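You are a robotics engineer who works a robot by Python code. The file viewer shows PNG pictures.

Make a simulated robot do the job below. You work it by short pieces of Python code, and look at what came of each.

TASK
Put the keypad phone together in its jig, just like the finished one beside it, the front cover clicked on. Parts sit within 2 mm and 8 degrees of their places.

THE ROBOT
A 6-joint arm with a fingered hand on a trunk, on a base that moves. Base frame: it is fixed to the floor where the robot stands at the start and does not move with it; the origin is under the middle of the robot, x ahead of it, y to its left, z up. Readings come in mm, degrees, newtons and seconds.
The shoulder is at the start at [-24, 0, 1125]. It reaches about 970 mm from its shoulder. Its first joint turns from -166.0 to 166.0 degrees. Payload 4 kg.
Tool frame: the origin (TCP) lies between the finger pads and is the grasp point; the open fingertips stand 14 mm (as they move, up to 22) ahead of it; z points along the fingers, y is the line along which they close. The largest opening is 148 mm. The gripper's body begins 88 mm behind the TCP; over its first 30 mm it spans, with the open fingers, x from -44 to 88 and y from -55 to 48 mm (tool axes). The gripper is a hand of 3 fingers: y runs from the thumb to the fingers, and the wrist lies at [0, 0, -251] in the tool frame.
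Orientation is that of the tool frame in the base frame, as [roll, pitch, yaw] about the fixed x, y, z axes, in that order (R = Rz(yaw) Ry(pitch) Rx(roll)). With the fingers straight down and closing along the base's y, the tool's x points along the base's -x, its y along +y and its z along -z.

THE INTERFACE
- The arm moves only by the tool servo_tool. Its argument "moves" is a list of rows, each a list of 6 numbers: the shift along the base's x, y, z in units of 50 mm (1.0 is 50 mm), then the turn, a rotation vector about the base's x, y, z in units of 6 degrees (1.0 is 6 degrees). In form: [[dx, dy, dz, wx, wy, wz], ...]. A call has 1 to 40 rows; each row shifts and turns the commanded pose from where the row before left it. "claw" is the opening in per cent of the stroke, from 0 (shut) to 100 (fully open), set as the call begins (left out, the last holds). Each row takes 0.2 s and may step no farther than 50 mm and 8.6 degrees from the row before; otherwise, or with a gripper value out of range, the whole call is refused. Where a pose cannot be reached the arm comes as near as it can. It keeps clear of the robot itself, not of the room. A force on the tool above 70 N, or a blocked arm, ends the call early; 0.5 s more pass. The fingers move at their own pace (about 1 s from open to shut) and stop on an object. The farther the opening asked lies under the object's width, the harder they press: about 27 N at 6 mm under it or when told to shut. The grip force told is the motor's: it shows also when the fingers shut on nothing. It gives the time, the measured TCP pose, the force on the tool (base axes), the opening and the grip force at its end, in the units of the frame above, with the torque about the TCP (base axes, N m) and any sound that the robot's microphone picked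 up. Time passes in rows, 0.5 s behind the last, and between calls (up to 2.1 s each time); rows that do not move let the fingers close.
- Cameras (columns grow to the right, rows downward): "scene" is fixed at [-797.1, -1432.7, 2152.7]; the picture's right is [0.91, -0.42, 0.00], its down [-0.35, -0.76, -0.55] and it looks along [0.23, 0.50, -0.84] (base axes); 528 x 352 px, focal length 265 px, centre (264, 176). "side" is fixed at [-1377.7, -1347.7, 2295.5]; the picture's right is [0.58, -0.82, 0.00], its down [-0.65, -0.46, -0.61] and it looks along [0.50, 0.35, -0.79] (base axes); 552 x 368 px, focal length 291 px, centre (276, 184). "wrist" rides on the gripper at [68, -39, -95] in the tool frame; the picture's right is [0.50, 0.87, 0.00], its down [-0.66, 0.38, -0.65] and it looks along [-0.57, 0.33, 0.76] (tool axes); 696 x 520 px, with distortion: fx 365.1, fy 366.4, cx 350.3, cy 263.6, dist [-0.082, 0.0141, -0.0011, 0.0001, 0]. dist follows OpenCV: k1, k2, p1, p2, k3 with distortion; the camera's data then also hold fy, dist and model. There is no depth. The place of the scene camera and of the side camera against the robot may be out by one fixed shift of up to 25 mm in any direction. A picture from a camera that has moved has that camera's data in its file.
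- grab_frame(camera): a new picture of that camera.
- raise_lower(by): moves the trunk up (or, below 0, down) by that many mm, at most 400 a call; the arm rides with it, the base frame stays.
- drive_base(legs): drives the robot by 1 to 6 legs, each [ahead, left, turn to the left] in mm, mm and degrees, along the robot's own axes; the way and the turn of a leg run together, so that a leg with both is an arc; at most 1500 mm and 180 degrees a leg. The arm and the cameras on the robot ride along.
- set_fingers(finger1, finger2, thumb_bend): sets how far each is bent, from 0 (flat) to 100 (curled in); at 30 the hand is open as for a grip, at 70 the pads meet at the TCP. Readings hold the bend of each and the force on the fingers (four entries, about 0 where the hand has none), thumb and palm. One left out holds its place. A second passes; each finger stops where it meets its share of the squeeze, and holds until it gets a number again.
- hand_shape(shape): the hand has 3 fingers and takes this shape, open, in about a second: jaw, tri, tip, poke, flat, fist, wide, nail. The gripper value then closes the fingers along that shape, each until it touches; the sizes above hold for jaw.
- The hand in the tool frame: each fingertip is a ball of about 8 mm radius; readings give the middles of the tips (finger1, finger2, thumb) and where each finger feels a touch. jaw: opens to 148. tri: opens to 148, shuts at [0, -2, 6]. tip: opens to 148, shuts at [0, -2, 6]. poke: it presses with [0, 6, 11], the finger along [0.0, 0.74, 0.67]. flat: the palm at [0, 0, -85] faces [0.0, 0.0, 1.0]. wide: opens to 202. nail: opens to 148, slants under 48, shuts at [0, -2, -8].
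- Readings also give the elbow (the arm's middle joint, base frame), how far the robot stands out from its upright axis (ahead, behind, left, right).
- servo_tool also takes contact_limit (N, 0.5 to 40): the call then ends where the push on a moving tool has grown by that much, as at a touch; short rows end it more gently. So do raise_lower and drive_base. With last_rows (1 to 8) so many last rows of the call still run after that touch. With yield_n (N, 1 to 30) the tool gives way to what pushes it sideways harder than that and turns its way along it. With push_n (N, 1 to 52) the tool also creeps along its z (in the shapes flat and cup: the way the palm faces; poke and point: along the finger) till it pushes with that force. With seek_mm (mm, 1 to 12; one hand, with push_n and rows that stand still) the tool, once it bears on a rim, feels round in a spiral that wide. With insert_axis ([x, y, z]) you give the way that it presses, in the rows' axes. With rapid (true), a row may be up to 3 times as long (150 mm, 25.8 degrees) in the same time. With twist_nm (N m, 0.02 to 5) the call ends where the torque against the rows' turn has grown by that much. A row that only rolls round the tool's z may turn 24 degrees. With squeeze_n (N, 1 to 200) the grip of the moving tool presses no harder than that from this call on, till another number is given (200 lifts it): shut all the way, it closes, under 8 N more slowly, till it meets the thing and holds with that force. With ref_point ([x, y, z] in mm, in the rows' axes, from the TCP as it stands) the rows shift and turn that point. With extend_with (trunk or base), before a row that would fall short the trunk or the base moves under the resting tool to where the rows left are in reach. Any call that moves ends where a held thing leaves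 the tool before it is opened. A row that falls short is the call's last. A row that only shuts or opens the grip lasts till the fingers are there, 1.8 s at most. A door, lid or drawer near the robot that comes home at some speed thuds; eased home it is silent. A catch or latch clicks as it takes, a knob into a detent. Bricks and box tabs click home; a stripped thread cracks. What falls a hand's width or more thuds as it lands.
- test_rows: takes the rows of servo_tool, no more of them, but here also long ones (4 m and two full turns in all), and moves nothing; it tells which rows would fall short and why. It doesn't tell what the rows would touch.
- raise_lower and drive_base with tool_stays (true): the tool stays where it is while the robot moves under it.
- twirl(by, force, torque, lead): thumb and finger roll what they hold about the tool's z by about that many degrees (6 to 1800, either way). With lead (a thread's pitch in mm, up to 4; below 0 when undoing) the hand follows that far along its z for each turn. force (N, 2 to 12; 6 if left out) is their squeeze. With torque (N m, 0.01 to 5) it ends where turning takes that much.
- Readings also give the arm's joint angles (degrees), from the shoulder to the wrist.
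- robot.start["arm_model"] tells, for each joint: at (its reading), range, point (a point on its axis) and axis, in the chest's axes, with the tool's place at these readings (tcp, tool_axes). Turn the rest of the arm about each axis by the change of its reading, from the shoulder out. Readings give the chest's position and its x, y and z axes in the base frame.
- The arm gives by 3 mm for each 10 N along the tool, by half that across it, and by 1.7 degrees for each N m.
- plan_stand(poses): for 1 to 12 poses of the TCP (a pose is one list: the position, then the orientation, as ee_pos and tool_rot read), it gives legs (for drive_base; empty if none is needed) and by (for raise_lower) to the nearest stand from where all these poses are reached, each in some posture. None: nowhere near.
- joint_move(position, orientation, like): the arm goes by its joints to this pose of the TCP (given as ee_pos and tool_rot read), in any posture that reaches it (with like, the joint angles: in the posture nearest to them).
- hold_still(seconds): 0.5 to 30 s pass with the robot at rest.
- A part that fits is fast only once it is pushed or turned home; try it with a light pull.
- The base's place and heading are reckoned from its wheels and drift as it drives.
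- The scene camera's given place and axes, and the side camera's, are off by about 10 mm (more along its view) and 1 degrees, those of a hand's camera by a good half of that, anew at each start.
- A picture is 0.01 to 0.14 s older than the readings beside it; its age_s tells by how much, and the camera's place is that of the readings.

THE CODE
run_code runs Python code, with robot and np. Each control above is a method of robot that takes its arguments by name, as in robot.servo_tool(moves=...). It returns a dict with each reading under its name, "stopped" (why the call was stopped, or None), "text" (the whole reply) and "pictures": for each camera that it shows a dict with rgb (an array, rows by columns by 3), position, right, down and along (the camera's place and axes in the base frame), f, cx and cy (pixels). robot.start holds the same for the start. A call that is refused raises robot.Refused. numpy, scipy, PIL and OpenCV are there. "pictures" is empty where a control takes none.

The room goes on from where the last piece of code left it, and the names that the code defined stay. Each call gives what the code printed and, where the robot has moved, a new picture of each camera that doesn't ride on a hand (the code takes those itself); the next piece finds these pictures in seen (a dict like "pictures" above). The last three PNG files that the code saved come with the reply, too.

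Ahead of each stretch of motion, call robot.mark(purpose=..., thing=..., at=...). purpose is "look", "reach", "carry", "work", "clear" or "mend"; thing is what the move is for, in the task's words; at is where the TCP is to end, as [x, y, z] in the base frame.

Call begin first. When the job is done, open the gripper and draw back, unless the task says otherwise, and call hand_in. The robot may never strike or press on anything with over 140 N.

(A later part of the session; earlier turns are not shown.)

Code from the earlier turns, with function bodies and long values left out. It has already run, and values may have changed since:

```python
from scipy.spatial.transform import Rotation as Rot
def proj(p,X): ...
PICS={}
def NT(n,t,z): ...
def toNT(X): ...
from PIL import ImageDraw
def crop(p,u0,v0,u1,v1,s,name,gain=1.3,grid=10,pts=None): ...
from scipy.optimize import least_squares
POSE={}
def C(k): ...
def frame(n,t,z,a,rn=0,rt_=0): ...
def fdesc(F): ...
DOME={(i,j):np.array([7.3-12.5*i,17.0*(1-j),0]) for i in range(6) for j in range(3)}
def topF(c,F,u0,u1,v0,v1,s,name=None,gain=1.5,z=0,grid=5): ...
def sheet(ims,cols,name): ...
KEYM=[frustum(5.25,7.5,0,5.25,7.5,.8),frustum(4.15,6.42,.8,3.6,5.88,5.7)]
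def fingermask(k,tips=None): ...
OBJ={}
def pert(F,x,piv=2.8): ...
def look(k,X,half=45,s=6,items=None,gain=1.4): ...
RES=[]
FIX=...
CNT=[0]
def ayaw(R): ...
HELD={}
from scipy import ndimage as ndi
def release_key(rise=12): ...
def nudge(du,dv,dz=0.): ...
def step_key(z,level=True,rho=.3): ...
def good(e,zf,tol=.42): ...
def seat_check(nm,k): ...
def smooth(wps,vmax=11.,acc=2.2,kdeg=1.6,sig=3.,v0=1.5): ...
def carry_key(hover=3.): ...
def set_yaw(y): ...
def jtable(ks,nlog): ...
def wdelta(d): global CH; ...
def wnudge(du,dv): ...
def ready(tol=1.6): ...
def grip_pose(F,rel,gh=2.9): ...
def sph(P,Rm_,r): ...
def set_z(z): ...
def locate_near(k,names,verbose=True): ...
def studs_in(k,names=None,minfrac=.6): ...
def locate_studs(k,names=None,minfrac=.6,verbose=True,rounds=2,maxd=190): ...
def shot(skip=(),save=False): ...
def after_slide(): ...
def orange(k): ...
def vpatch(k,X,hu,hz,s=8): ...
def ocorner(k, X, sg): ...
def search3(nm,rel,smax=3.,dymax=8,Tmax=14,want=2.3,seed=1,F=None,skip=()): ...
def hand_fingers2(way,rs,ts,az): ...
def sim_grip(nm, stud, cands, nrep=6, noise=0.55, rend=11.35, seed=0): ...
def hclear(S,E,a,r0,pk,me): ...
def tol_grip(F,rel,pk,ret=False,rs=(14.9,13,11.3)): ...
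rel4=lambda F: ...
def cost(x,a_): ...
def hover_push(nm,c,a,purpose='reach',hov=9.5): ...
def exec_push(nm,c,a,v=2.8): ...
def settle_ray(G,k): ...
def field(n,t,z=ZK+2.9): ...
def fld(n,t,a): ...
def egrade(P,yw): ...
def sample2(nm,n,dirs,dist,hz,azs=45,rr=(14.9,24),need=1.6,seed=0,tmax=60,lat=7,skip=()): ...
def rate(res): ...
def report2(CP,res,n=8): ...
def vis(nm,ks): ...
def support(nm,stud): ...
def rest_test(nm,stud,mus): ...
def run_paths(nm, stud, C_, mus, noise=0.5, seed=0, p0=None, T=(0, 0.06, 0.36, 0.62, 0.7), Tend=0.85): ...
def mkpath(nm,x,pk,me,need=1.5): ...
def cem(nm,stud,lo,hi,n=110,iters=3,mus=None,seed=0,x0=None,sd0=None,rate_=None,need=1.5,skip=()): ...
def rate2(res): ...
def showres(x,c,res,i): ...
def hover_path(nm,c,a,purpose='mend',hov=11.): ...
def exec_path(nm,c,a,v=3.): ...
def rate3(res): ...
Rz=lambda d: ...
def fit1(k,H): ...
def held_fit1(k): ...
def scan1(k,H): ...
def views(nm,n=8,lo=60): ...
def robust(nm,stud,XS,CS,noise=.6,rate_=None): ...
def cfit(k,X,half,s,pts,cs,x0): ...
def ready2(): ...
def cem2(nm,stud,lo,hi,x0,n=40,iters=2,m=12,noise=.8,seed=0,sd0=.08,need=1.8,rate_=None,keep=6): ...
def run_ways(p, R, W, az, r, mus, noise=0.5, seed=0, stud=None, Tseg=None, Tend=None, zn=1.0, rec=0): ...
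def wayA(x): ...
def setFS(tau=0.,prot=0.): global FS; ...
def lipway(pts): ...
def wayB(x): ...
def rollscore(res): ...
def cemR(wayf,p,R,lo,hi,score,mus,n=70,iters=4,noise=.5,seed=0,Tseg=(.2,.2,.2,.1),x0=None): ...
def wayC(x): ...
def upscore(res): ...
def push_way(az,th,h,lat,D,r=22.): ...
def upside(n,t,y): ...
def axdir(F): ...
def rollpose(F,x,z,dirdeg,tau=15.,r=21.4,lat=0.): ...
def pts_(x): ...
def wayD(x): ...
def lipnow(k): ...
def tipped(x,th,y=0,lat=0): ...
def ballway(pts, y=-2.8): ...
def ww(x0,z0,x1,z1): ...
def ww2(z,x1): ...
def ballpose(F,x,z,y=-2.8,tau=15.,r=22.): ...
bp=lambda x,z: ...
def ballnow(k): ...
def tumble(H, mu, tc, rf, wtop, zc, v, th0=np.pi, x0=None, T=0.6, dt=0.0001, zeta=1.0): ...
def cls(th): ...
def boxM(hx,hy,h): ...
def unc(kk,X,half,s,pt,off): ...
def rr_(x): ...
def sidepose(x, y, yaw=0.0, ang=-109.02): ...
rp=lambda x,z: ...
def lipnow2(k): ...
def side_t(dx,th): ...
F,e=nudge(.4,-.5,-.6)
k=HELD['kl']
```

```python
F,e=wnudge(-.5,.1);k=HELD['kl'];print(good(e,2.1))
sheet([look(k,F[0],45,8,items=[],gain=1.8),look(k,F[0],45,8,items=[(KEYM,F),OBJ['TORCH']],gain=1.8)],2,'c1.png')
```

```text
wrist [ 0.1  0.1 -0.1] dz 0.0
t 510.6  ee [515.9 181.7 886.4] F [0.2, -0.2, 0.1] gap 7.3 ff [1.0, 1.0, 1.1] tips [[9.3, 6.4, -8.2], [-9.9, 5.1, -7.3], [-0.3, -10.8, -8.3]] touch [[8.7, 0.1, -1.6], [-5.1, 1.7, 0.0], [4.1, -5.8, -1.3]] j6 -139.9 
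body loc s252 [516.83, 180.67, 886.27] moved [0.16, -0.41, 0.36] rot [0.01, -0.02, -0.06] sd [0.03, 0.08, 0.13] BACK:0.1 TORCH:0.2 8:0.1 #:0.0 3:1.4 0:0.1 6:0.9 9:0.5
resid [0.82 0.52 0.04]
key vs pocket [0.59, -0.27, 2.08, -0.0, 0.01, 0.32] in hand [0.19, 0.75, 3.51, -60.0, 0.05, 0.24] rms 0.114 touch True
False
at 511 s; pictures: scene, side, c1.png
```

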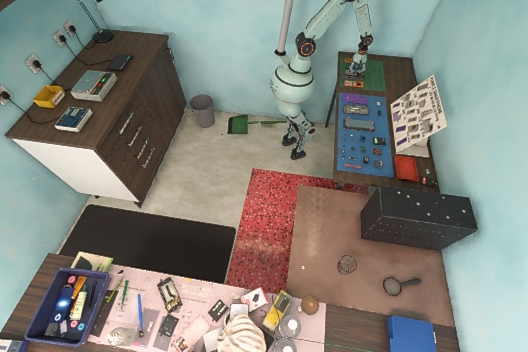

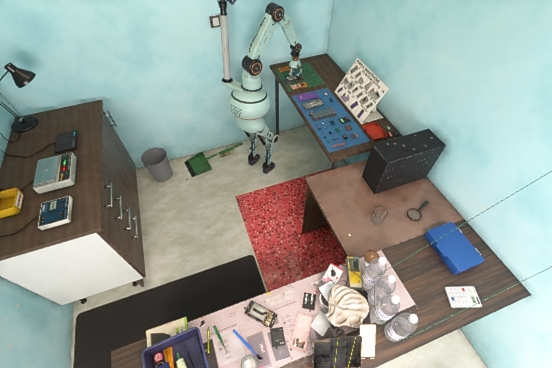

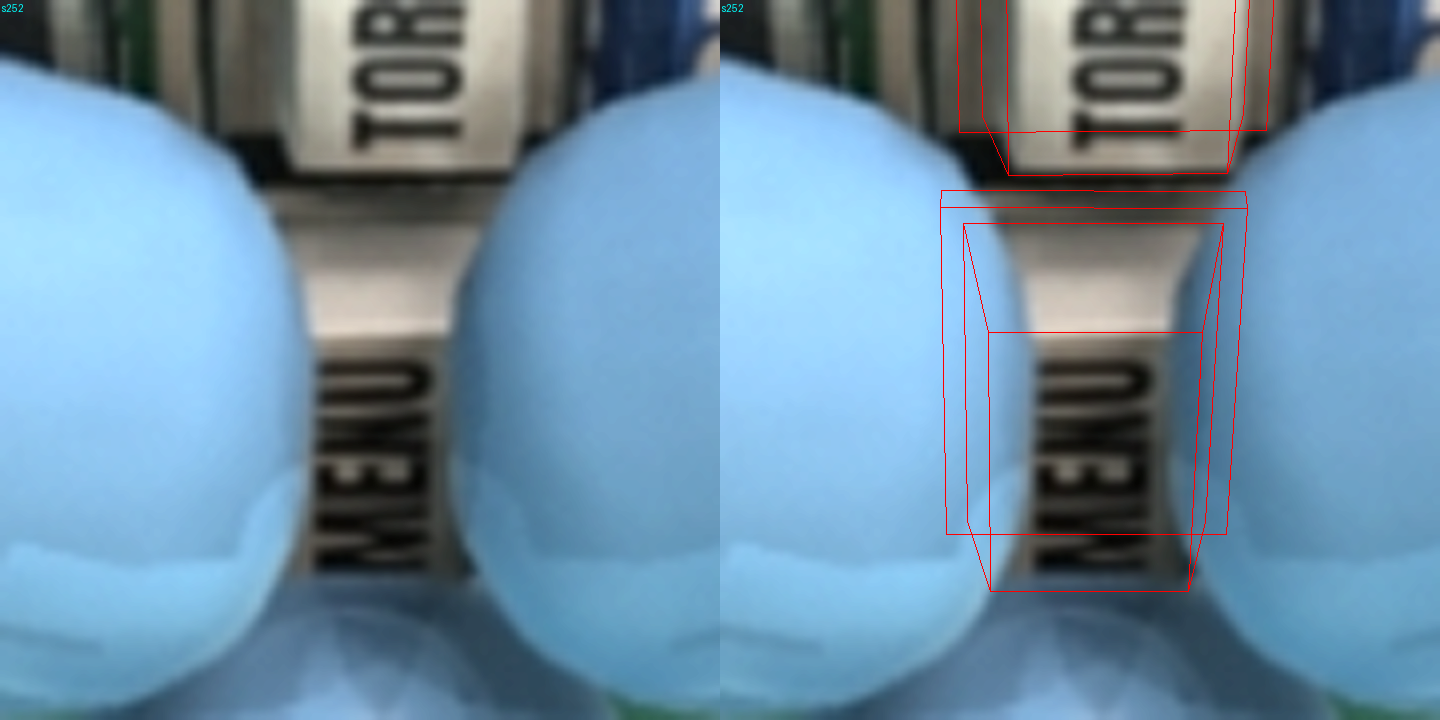

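```python
F,e=wnudge(-.35,.1);k=HELD['kl'];print(good(e,2.1))
```

```text
wrist [ 0.1  0.1 -0.1] dz 0.0
t 511.0  ee [514.3 180.5 885.3] F [-0.4, 1.2, 0.1] gap 7.3 ff [1.1, 1.1, 1.1] tips [[9.3, 6.4, -8.2], [-9.9, 5.1, -7.3], [-0.3, -10.8, -8.3]] touch [[7.5, 0.1, -0.1], [-4.9, 3.0, -1.1], [3.7, -5.7, -1.1]] j6 -139.9 
body loc s253 [515.84, 180.64, 886.23] moved [0.19, -0.4, 0.39] rot [0.02, -0.04, -0.05] sd [0.03, 0.08, 0.14] BACK:0.2 TORCH:0.2 8:0.1 #:0.2 3:1.4 0:0.1 6:0.9 9:0.4
resid [0.09 0.22 0.04]
key vs pocket [-0.39, -0.32, 2.04, 0.01, -0.05, 0.34] in hand [0.18, 0.75, 3.51, -60.0, 0.05, 0.24] rms 0.114 touch True
True
at 511 s; pictures: scene, side
```

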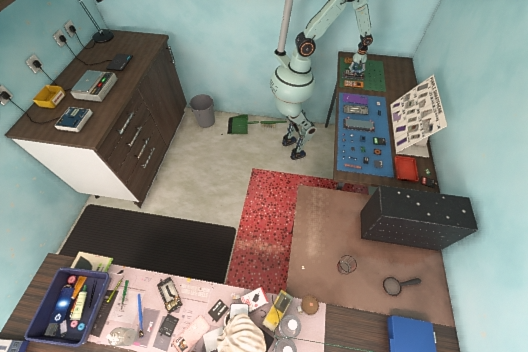

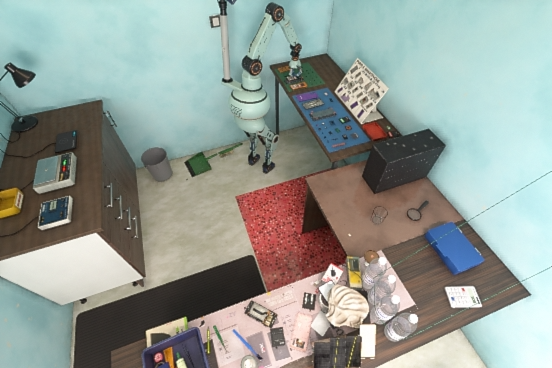

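```python
release_key();HELD.pop('r0',None);k='s%d'%CNT[0]
seat_check('MENU',k)
```

```text
t 511.7  ee [514.4 180.5 885.3] F [-0.06, 0.28, -0.16] gap 10.8 ff [0.0, 0.0, 0.0] tips [[11.2, 7.0, -7.8], [-11.8, 6.3, -7.6], [0.1, -13.8, -8.6]] touch None j6 -139.9 
t 512.5  ee [515.1 180.3 898.2] F [0.4, 0.6, 0.4] gap 10.8 ff [0.0, 0.1, 0.1] tips [[11.2, 7.0, -7.8], [-11.8, 5.6, -8.0], [0.1, -13.8, -8.6]] touch None j6 -139.6 
body loc s254 [515.62, 180.53, 898.0] moved [0.09, -0.37, 0.32] rot [0.01, -0.03, -0.09] sd [0.03, 0.08, 0.14] BACK:0.3 2:0.3 TORCH:0.2 8:0.1 5:0.1 #:0.2 3:1.3 0:0.1 6:0.9 9:0.2
resid [-0.13 -0.09 -0.19]
SEAT MENU [0.2, 1.35, -1.4, 0.15, 1.73, -0.27] flat fit [0.23, -0.16, 0.45, -0.02]
SEAT MENU [0.2, 1.35, -1.4, 0.15, 1.73, -0.27] flat fit [0.23, -0.16, 0.45, -0.02]
at 513 s; pictures: scene, side, c2.png
```

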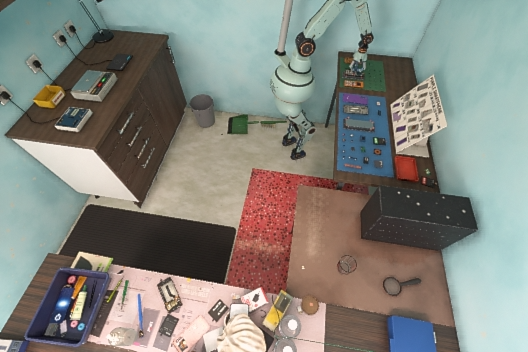

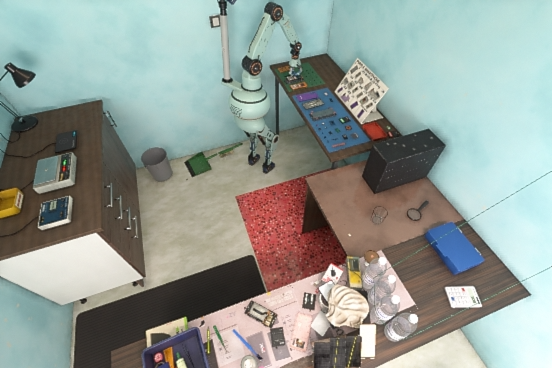

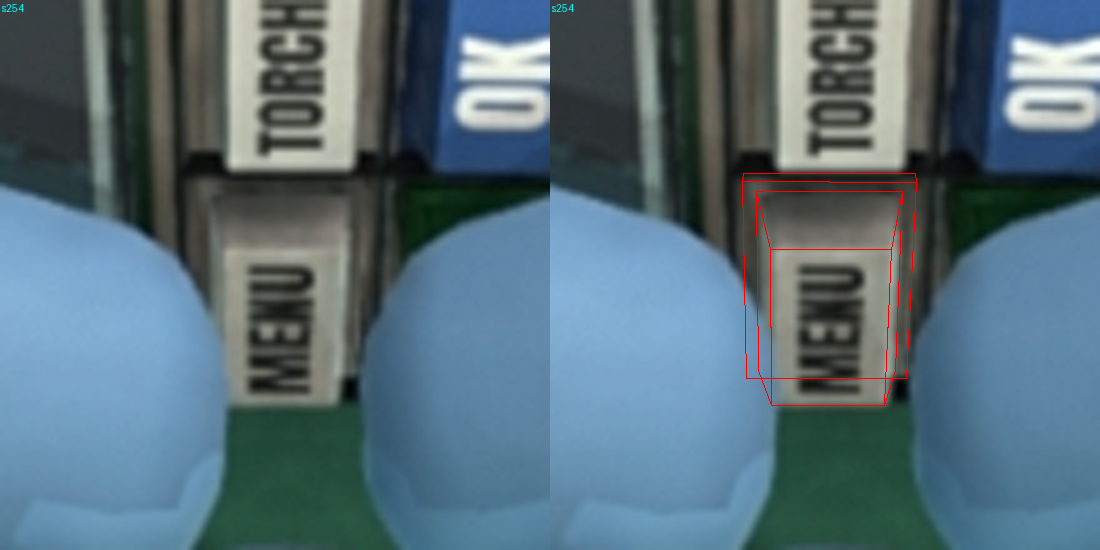

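```python
def seen_pts(X):
    out=[]
    for k in PICS:
        if k not in POSE: continue
        try: c=C(k)
        except Exception: continue
        d=(X-c['position'])@c['along']
        if d.min()<20: continue
        uv=proj(c,X);ok=(uv[:,0]>0)&(uv[:,0]<696)&(uv[:,1]>0)&(uv[:,1]<520)
        if ok.sum()>=len(X)*.5: out.append((k,int(ok.sum()),int(np.linalg.norm(X.mean(0)-c['position'])),round(ayaw(Rot.from_matrix(POSE[k][1])))))
    return out
Xc=np.array([NT(509+a,355+b,862) for a in (-66,-22,22,66) for b in (-29,29)])
print(seen_pts(Xc))
Xf=np.array([NT(506+a,66+b,864) for a in (-66,-22,22,66) for b in (-29,29)])
print([q for q in seen_pts(Xf) if q[1]>=7])
print(FIX['cover'][1:],fdesc(FIX['cover'][0]))
```

```text
[('a1', 8, 350, 0), ('a2b', 7, 329, -30), ('w0', 8, 497, 33), ('b1', 8, 198, -5), ('b2', 7, 157, -5), ('b3', 5, 240, -3), ('b4', 5, 235, -1), ('b5', 5, 234, -1), ('b6', 7, 259, 0), ('e1', 4, 184, 5), ('e2', 6, 202, 35), ('e3', 6, 196, 35), ('e4', 6, 196, 35), ('e5', 6, 195, 35), ('e6', 6, 195, 35), ('e7', 6, 196, 35), ('e8', 8, 207, 80), ('e9', 8, 192, 85), ('e10', 8, 183, 85), ('g1', 4, 257, 0), ('k6', 8, 288, 28), ('k7', 8, 286, 28), ('k8', 8, 285, 28), ('k9', 8, 290, 28), ('s1', 4, 205, 20), ('s2', 4, 202, 19), ('s3', 4, 203, 19), ('s4', 8, 260, 26), ('s5', 8, 263, 29), ('s6', 8, 270, 29), ('s43', 8, 271, 28), ('s44', 8, 270, 29), ('s45', 8, 275, 29), ('s49', 8, 280, 64), ('s50', 8, 278, 64), ('s51', 8, 277, 64), ('s52', 8, 277, 64), ('s53', 8, 282, 64), ('s54', 6, 419, 49), ('s55', 6, 416, 50), ('s56', 6, 418, 50), ('s57', 6, 418, 50), ('s58', 6, 418, 50), ('s59', 6, 418, 50), ('s60', 6, 417, 50), ('s71', 8, 279, 59), ('s72', 8, 277, 59), ('s73', 8, 277, 59), ('s74', 8, 277, 59), ('s75', 8, 276, 59), ('s76', 8, 276, 59), ('s77', 8, 281, 59), ('s78',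 4, 138, 13), ('s93', 8, 297, 59), ('s94', 8, 297, 59), ('s95', 8, 296, 59), ('s96', 8, 301, 59), ('s103', 8, 266, 60), ('s104', 8, 266, 60), ('s105', 8, 266, 60), ('s106', 8, 256, 60), ('s107', 8, 257, 60), ('s108', 8, 266, 60), ('s109', 8, 252, 60), ('s110', 8, 252, 60), ('s111', 8, 259, 60), ('s143', 8, 368, 54), ('s144', 6, 369, 54), ('s145', 5, 371, 58), ('s146', 5, 371, 58), ('s147', 4, 374, 70), ('s148', 6, 369, 54), ('s149', 5, 368, 54), ('s150', 5, 368, 54), ('s151', 8, 265, 59), ('s152', 8, 262, 59), ('s153', 8, 267, 59), ('s154', 4, 417, 63), ('s161', 8, 396, 63), ('s162', 8, 395, 63), ('s163', 5, 389, 63), ('s213', 8, 298, 59), ('s214', 8, 294, 59), ('s215', 8, 294, 59), ('s216', 8, 295, 59), ('s217', 8, 298, 59), ('s227', 5, 237, 67), ('s228', 5, 236, 67), ('s230', 5, 222, 67), ('s231', 5, 221, 66), ('s232', 5, 221, 66), ('s245', 8, 265, 59), ('s246', 8, 262, 59), ('s247', 8, 261, 59), ('s248', 8, 261, 59), ('s249', 8, 260, 59), ('s250', 8, 261, 59), ('s251', 8, 261, 59), ('s252', 8, 261, 59), ('s253', 8, 261, 59), ('s254', 8, 266, 59)]
[('a2b', 8, 268, -30), ('s10', 8, 175, -90), ('s11', 8, 175, -90), ('s12', 8, 174, -91), ('s13', 8, 173, -91), ('s14', 8, 181, -91), ('s26', 8, 188, -149), ('s27', 8, 187, -149), ('s28', 8, 193, -149), ('s81', 8, 196, -121), ('s82', 8, 196, -121), ('s83', 8, 196, -121), ('s84', 8, 196, -121), ('s85', 8, 195, -121), ('s86', 8, 195, -121), ('s87', 8, 194, -121), ('s88', 8, 201, -121), ('s115', 8, 179, -121), ('s116', 8, 181, -121), ('s117', 8, 181, -121), ('s118', 8, 179, -121), ('s119', 8, 180, -121), ('s120', 8, 180, -121), ('s121', 8, 179, -121), ('s122', 8, 179, -121), ('s123', 8, 179, -121), ('s124', 8, 186, -121), ('s125', 8, 285, -125), ('s126', 7, 283, -124), ('s127', 8, 283, -125), ('s128', 8, 283, -124), ('s129', 8, 201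, -121), ('s130', 8, 202, -121), ('s131', 8, 210, -121), ('s139', 8, 207, -121), ('s140', 8, 207, -121), ('s141', 8, 207, -121), ('s142', 8, 214, -121), ('s165', 7, 214, -152), ('s179', 8, 210, -120), ('s180', 8, 207, -120), ('s181', 8, 207, -120), ('s182', 8, 207, -120), ('s183', 8, 209, -120), ('s184', 8, 209, -120), ('s185', 8, 208, -120), ('s186', 8, 208, -120), ('s187', 8, 209, -120), ('s188', 8, 215, -120), ('s189', 8, 264, -160), ('s190', 8, 260, -161), ('s191', 8, 247, -161), ('s192', 8, 249, -147), ('s193', 8, 241, -147), ('s194', 8, 250, -161), ('s195', 8, 250, -161), ('s196', 8, 251, -161), ('s197', 8, 180, -121), ('s198', 8, 183, -121), ('s199', 8, 183, -121), ('s200', 8, 182, -121), ('s201', 8, 181, -121), ('s202', 8, 182, -121), ('s203', 8, 189, -121), ('s204', 7, 257, -156), ('s205', 7, 257, -157), ('s209', 7, 249, -158)]
((0, 0, 5.5), (68, 30, 5.5)) [511.0, 355.0, 852.4, 1.2, 0.0, 0.0]
at 513 s; pictures: none, as the robot has not moved
```

```python
def cropP(k,X,s=3,gain=1.4,mg=15):
    uv=proj(C(k),X);u0,v0=np.maximum(uv.min(0)-mg,0).astype(int);u1,v1=np.minimum(uv.max(0)+mg,[696,520]).astype(int)
    I=crop(PICS[k],u0,v0,u1,v1,s,None,gain=gain,grid=0);ImageDraw.Draw(I).text((2,2),k,fill='cyan');return I,np.array([u0,v0])
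sheet([cropP('b2',Xc,3)[0],cropP('b1',Xc,4)[0]],1,'c1.png')
sheet([cropP('e10',Xc,4)[0],cropP('s254',Xc,5)[0]],1,'c2.png')
sheet([cropP('s14',Xf,4)[0],cropP('s203',Xf,4)[0]],1,'c3.png')
```

```text
at 513 s; pictures: c1.png, c2.png, c3.png
```

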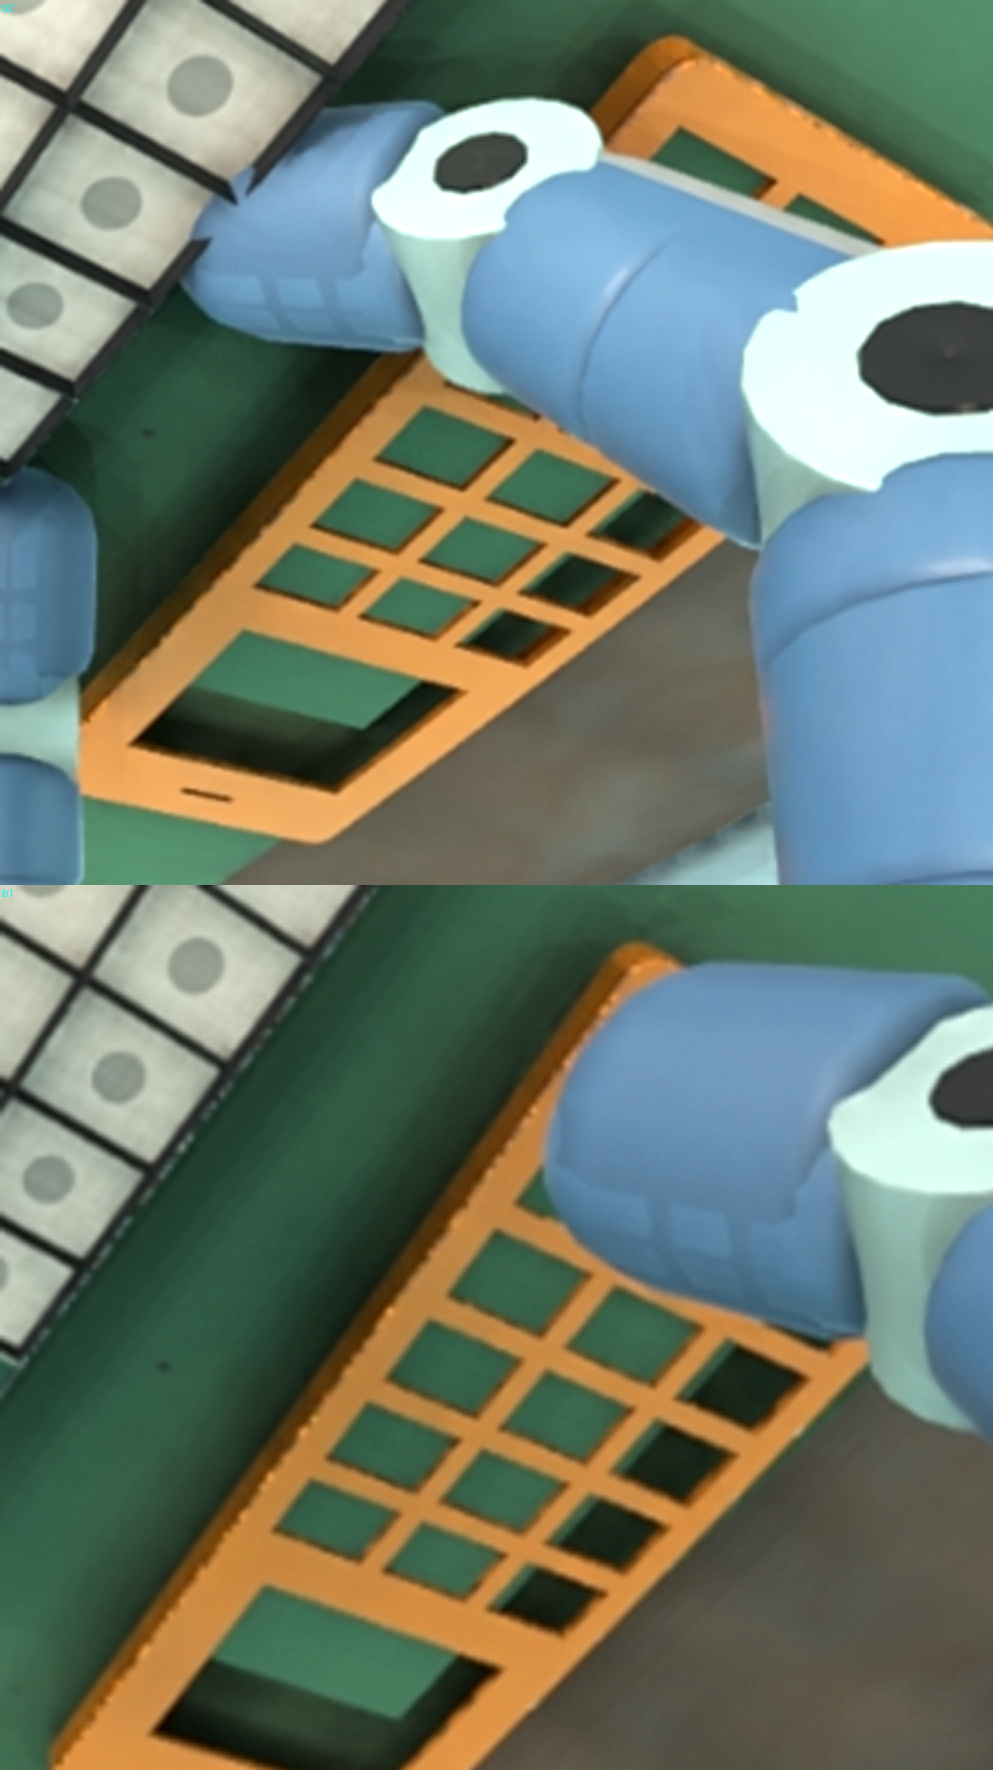

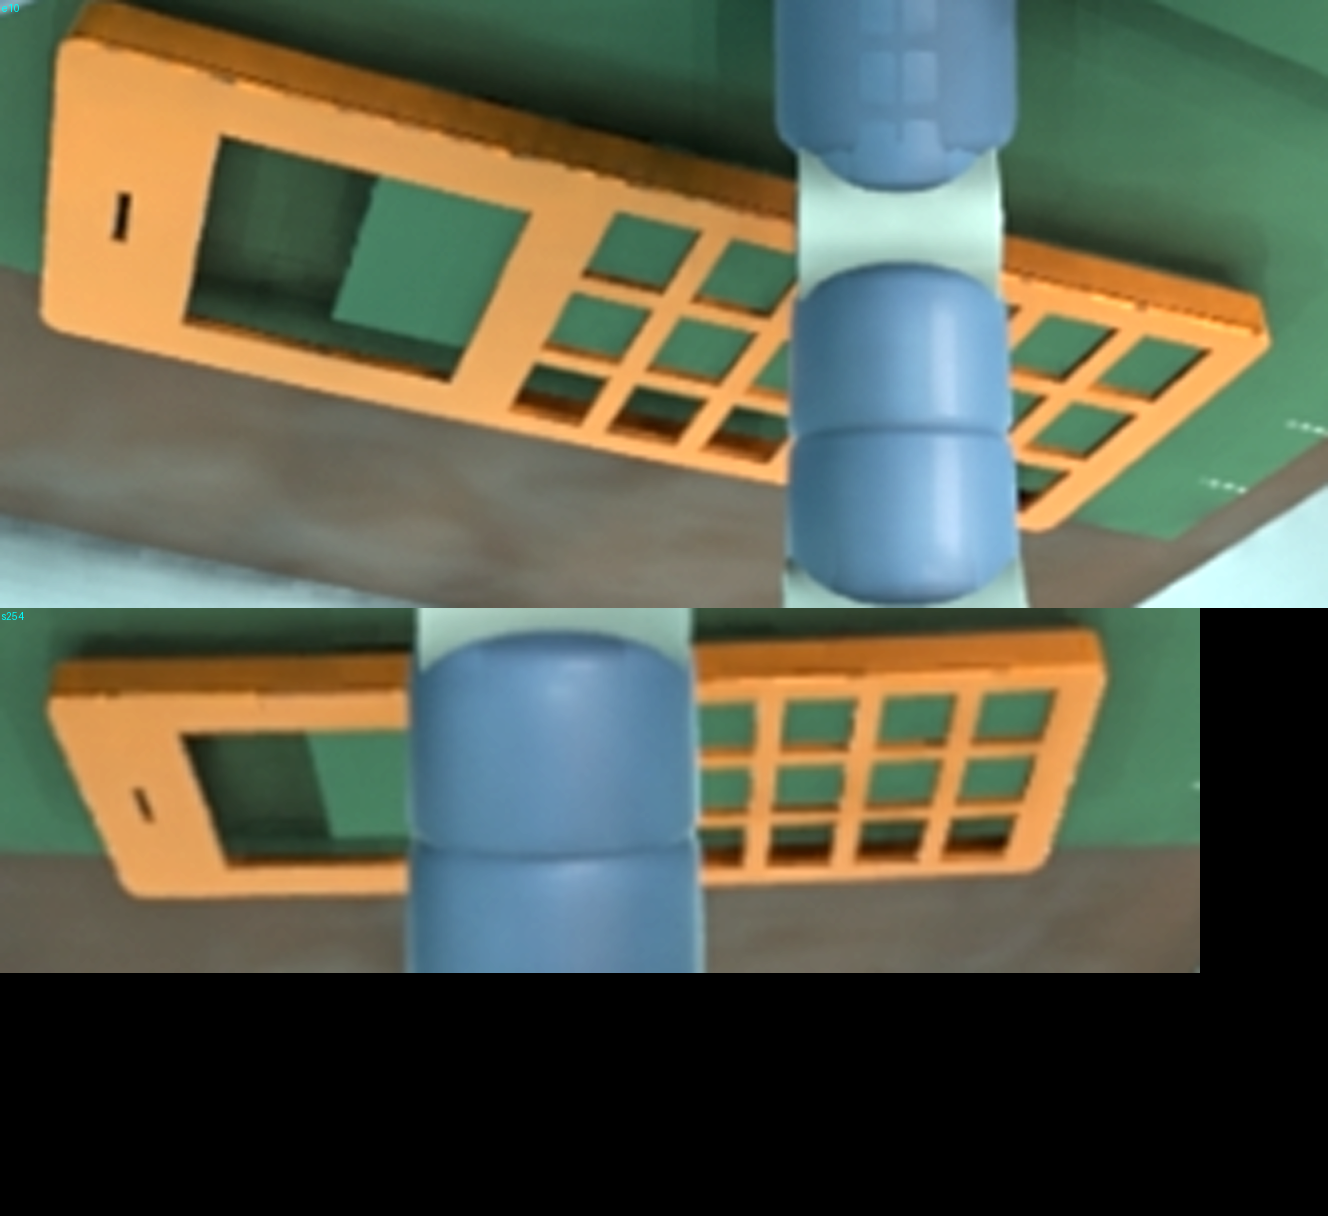

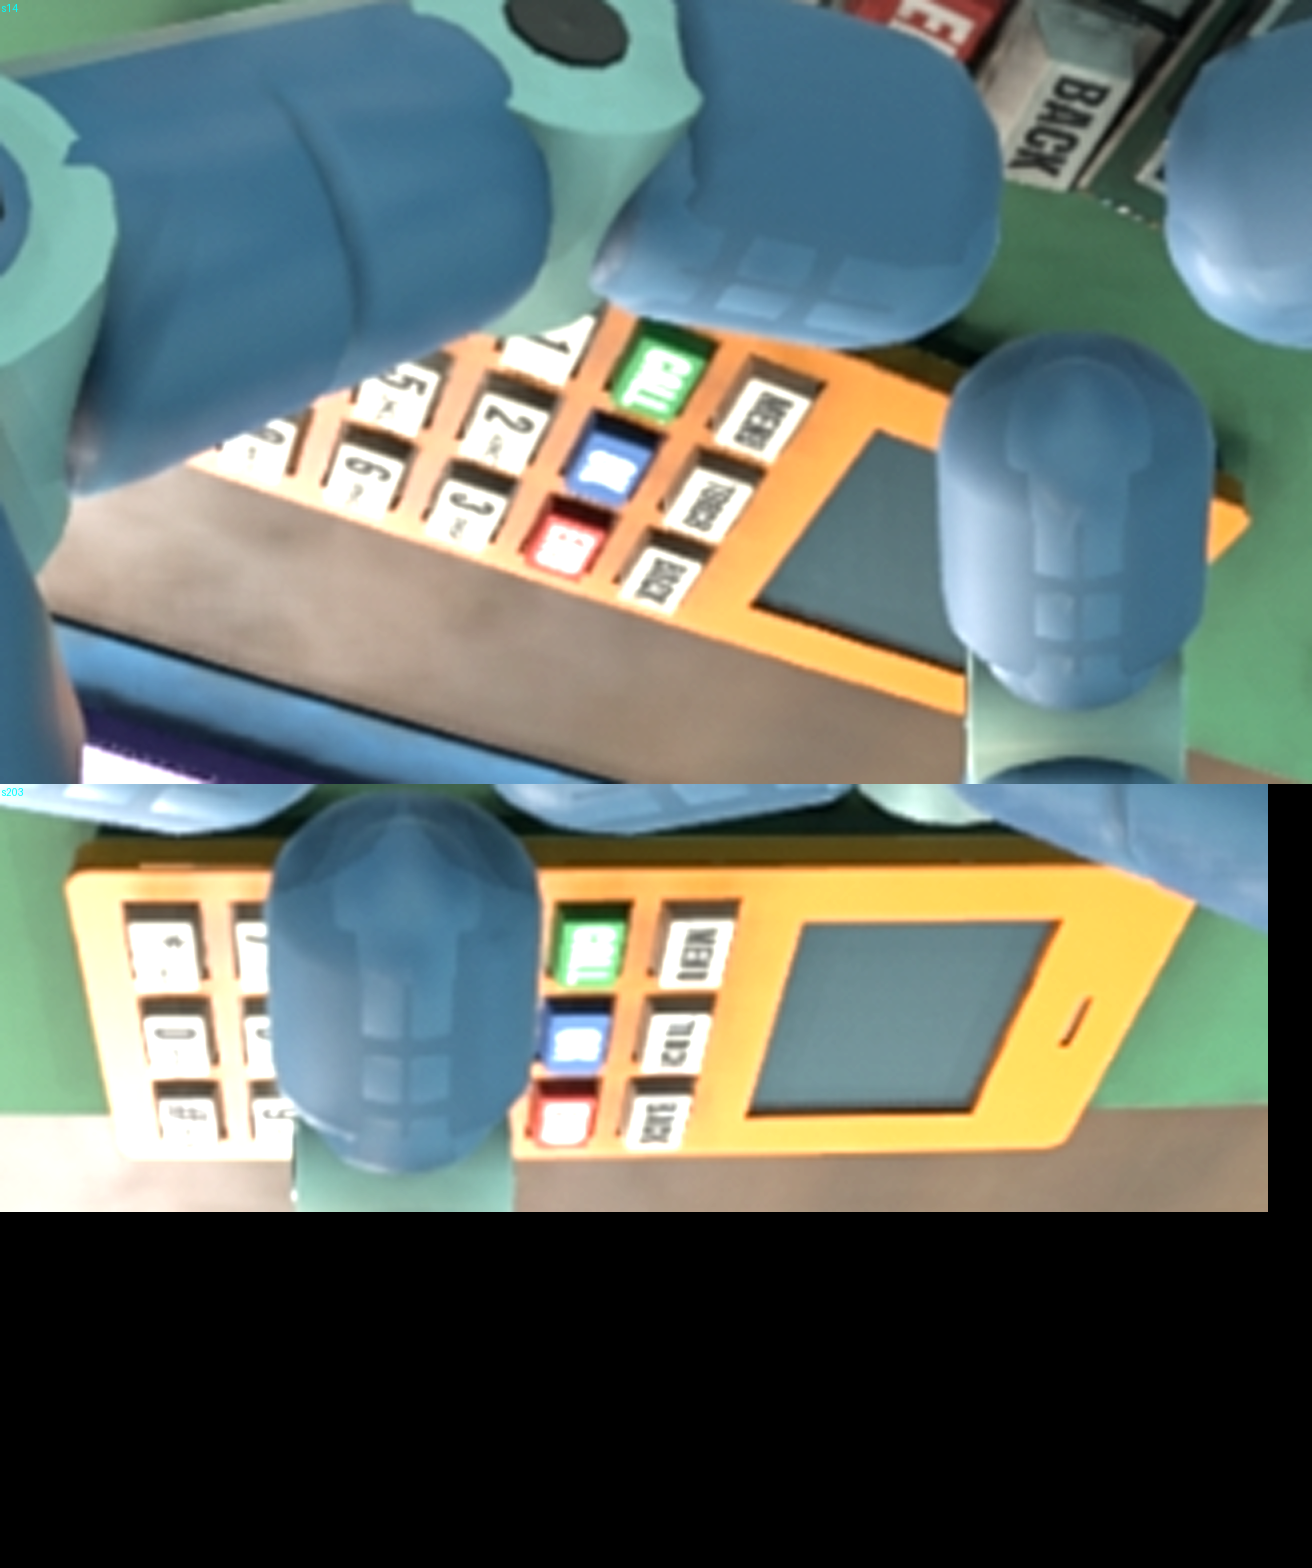

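```python
FC0=frame(509,355,862.5,1.2)
sheet([topF(C(k),FC0,-75,75,-38,38,6,gain=1.1) for k in ('e10','b2','b1','s254')],4,'c1.png')
```

```text
at 513 s; pictures: c1.png
```

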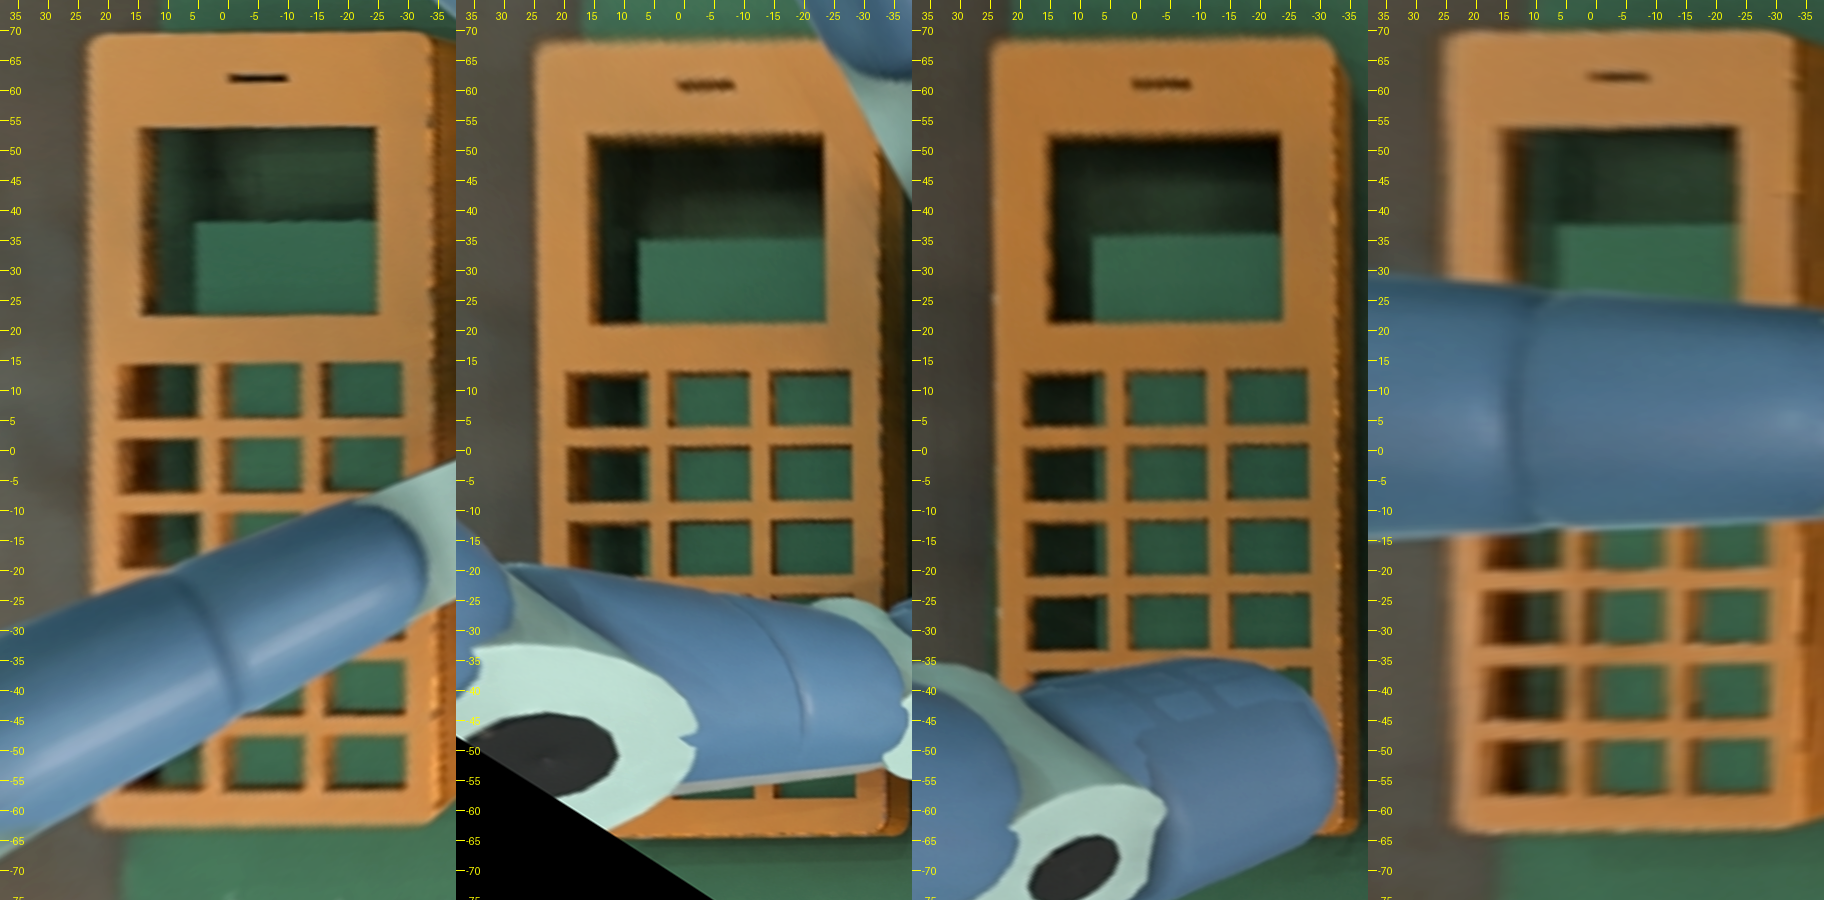

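```python
CP=np.array([-65.2,67.2,28.7,4.75,6.75,20.3,51.5,19.7]) # u0,u1,halfW,hole hu,hv,win u0,u1,hv
def cov_samples(p,step=1.5,base=CP.copy()):
    # returns points (N,3), normals pointing off the top face, tag
    X=[];N=[];T=[]
    def rect_(u0,u1,v0,v1,b,sg,mg,tag):
        nu=max(2,int((b[1]-b[0]-2*mg)/step));nv=max(2,int((b[3]-b[2]-2*mg)/step))
        for u in np.linspace(u0+mg,u1-mg,nu): X.extend([(u,v0,0),(u,v1,0)]);N.extend([(0,-sg,0),(0,sg,0)]);T.extend([tag]*2)
        for v in np.linspace(v0+mg,v1-mg,nv): X.extend([(u0,v,0),(u1,v,0)]);N.extend([(-sg,0,0),(sg,0,0)]);T.extend([tag]*2)
    b=base
    rect_(p[0],p[1],-p[2],p[2],(b[0],b[1],-b[2],b[2]),1,5,0)
    rect_(p[5],p[6],-p[7],p[7],(b[5],b[6],-b[7],b[7]),-1,2,1)
    for j in DOME:
        u,v,_=DOME[j];rect_(u-p[3],u+p[3],v-p[4],v+p[4],(-b[3],b[3],-b[4],b[4]),-1,1.5,2)
    return np.array(X,float),np.array(N,float),np.array(T)
def cov_measure(k,F,p,rng=1.2,tags=(0,1,2),mask=None):
    c=C(k);X,N,T=cov_samples(p);W=F[0]+X@F[1].T;NW=N@F[1].T
    front=(W-c['position'])@c['along']>25
    uv=proj(c,W);tv=proj(c,W+np.cross(NW,F[1][:,2])*.2)-uv;tv/=np.linalg.norm(tv,axis=1)[:,None];n=np.c_[-tv[:,1],tv[:,0]]
    dn=((proj(c,W+NW*.2)-uv)*n).sum(1)/.2;n*=np.sign(dn)[:,None];dn=np.abs(dn)
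    im=c['rgb'].astype(np.float32);lin=(im/255)**2.2;O=lin[...,0]-lin[...,2]*1.0
    fm=fingermask(k) if mask is None else mask
    ok=front&(uv[:,0]>6)&(uv[:,0]<689)&(uv[:,1]>6)&(uv[:,1]<513)&np.isin(T,tags)&(dn>.6)
    out=[]
    for i in np.where(ok)[0]:
        r=max(2.5,rng*dn[i]);s=np.arange(-r-1.5,r+1.51,.25);P=uv[i]+s[:,None]*n[i]
        if ndi.map_coordinates(fm,[P[:,1],P[:,0]],order=0,mode='nearest').max()>0: continue
        y=np.mean([ndi.map_coordinates(O,[P[:,1]+d*tv[i,1],P[:,0]+d*tv[i,0]],order=1,mode='nearest') for d in (-.8,0,.8)],0)
        g=-ndi.gaussian_filter1d(y,2.5,order=1,mode='nearest');g[:6]=0;g[-6:]=0;j=g.argmax()
        hi=y[max(0,j-8)];lo=y[min(len(y)-1,j+8)]
        if j<=6 or j>=len(y)-7 or hi<.08 or hi-lo<.4*hi: continue
        d=s[j]+.25*.5*(g[j-1]-g[j+1])/(g[j-1]-2*g[j]+g[j+1])
        out.append((i,uv[i]+d*n[i],n[i]))
    return np.array([o[0] for o in out]),np.array([o[1] for o in out]),np.array([o[2] for o in out])
def cov_fit(k,F,p=None,rngs=(1.6,1.,.7),sd=(5,5,5,3,3,5),tags=(0,1,2),verbose=True,mask=None):
    p=CP if p is None else p;X=cov_samples(p)[0];c=C(k);F0=F;x=np.zeros(7)
    for rg in rngs:
        i,uv,n=cov_measure(k,F,p,rg,tags,mask)
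        def res(x):
            G=pert(F0,x[:6],0);return np.r_[(((proj(c,G[0]+X[i]@G[1].T)-uv)*n).sum(1)+x[6])/.4,x[:6]/np.array(sd)*3,x[6]/.3]
        s=least_squares(res,x,loss='cauchy',f_scale=1.);x=s.x;F=pert(F0,x[:6],0)
    if verbose: print(k,fdesc(F),'n',len(i),'mad',np.median(np.abs(s.fun[:-7])*.4).round(2),'bias',x[6].round(2),'sd',(3*np.sqrt(np.diag(np.linalg.inv(s.jac.T@s.jac)))[:6]).round(2).tolist())
    return F
KS=['e10','e9','e8','b2','b1','s254','s78','s2','e4'];FS={}
for k_ in KS:
    best=None
    for du,dv in ((2.2,-5),(1,-4.2),(2,-3.5),(1.5,-5.5)):
        G=(FC0[0]+FC0[1]@[du,dv,0],FC0[1]);G=cov_fit(k_,G,verbose=False,sd=(5,5,2,.5,.5,3));n_=len(cov_measure(k_,G,CP,.4)[0])
        if best is None or n_>best[0]: best=(n_,G)
    FS[k_]=cov_fit(k_,best[1],sd=(5,5,2,.5,.5,3))
```

```text
e10 [511.53, 350.0, 862.1, 1.72, 0.05, 0.03] n 477 mad 0.13 bias -0.16 sd [0.06, 0.21, 0.11, 0.13, 0.11, 0.18]
e9 [511.11, 350.69, 861.93, 1.78, 0.13, -0.05] n 480 mad 0.13 bias -0.14 sd [0.07, 0.21, 0.13, 0.14, 0.13, 0.18]
e8 [511.25, 350.75, 861.54, 1.9, 0.04, 0.12] n 465 mad 0.13 bias -0.07 sd [0.12, 0.33, 0.15, 0.13, 0.12, 0.23]
b2 [509.82, 350.19, 862.95, 2.02, -0.44, 0.21] n 438 mad 0.2 bias -0.34 sd [0.11, 0.19, 0.17, 0.14, 0.13, 0.15]
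b1 [510.87, 351.12, 861.65, 1.81, -0.07, -0.11] n 512 mad 0.11 bias -0.22 sd [0.2, 0.29, 0.38, 0.21, 0.18, 0.14]
s254 [511.47, 349.64, 862.76, 1.78, 0.16, -0.01] n 393 mad 0.16 bias -0.04 sd [0.11, 0.46, 0.21, 0.25, 0.17, 0.29]
s78 [510.88, 349.81, 862.31, 1.77, -0.32, -0.07] n 89 mad 0.1 bias -0.17 sd [0.12, 0.48, 0.55, 0.37, 0.45, 0.32]
s2 [511.29, 351.4, 861.09, 2.0, 0.18, 0.12] n 90 mad 0.06 bias -0.01 sd [0.38, 2.77, 1.33, 0.3, 0.45, 0.39]
e4 [511.16, 349.8, 862.1, 1.82, 0.07, -0.11] n 276 mad 0.15 bias -0.18 sd [0.08, 0.41, 0.22, 0.16, 0.21, 0.25]
at 513 s; pictures: none, as the robot has not moved
```

```python
def dims_fit(KS,FS,p):
    M={k:cov_measure(k,FS[k],p,.8) for k in KS};Cs={k:C(k) for k in KS}
    def res(x):
        X=cov_samples(x[:8])[0];r=[]
        for a,k in enumerate(KS):
            i,uv,n=M[k];y=x[8+7*a:15+7*a];G=pert(FS[k],y[:6],0);r+=[(((proj(Cs[k],G[0]+X[i]@G[1].T)-uv)*n).sum(1)+y[6])/.3,y/np.array([2,2,2,1,1,2,.2])]
        return np.concatenate(r)
    s=least_squares(res,np.r_[p,np.zeros(7*len(KS))],loss='cauchy')
    for a,k in enumerate(KS): FS[k]=pert(FS[k],s.x[8+7*a:14+7*a],0)
    print(s.x[:8].round(2).tolist(),s.x[14::7].round(2).tolist());return s.x[:8]
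KS=['e10','e9','e8','b2','b1','s254','e4']
for it in range(2): CP=dims_fit(KS,FS,CP)
for k_ in KS: print(k_,fdesc(FS[k_]))
def cov_draw(k,F,X=None,s=4,gain=1.3,skirts=(),extra=()):
    I,o=cropP(k,F[0]+np.array([[a,b,0] for a in (-66,68) for b in (-29,29)])@F[1].T if X is None else X,s,gain);d=ImageDraw.Draw(I);c=C(k);p=CP
    def poly(u0,u1,v0,v1,z,col):
        Q=np.array([(u0,v0,z),(u1,v0,z),(u1,v1,z),(u0,v1,z),(u0,v0,z)]);Q=np.vstack([np.linspace(Q[i],Q[i+1],12) for i in range(4)]);W=F[0]+Q@F[1].T;W=W[(W-c['position'])@c['along']>15]
        if len(W)>1: d.line([tuple(q) for q in (proj(c,W)-o+.5)*s],fill=col)
    poly(p[0],p[1],-p[2],p[2],0,'blue');poly(p[5],p[6],-p[7],p[7],0,'blue')
    for j in DOME: u,v,_=DOME[j];poly(u-p[3],u+p[3],v-p[4],v+p[4],0,'blue')
    for z in skirts: poly(p[0],p[1],-p[2],p[2],-z,'cyan')
    for e in extra: poly(*e)
    return I
sheet([cov_draw('e10',FS['e10'],skirts=(5,7),s=5),cov_draw('s254',FS['s254'],skirts=(5,7),s=6)],1,'c1.png')
```

```text
[-65.64, 67.23, 28.72, 4.76, 6.88, 19.75, 51.69, 19.82] [-0.11, -0.11, -0.06, -0.17, -0.12, -0.02, -0.06]
[-65.67, 67.24, 28.72, 4.75, 6.88, 19.76, 51.69, 19.81] [-0.12, -0.12, -0.07, -0.18, -0.14, -0.03, -0.08]
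e10 [511.46, 350.29, 861.95, 1.65, -0.0, -0.02]
e9 [511.05, 350.98, 861.76, 1.71, 0.08, -0.12]
e8 [511.16, 350.93, 861.46, 1.78, 0.03, 0.05]
b2 [510.39, 350.88, 862.35, 1.87, -0.26, 0.09]
b1 [510.91, 351.2, 861.58, 1.8, -0.2, -0.09]
s254 [511.41, 350.16, 862.51, 1.68, 0.18, -0.09]
e4 [511.1, 350.14, 861.93, 1.82, 0.01, -0.09]
at 513 s; pictures: c1.png
```

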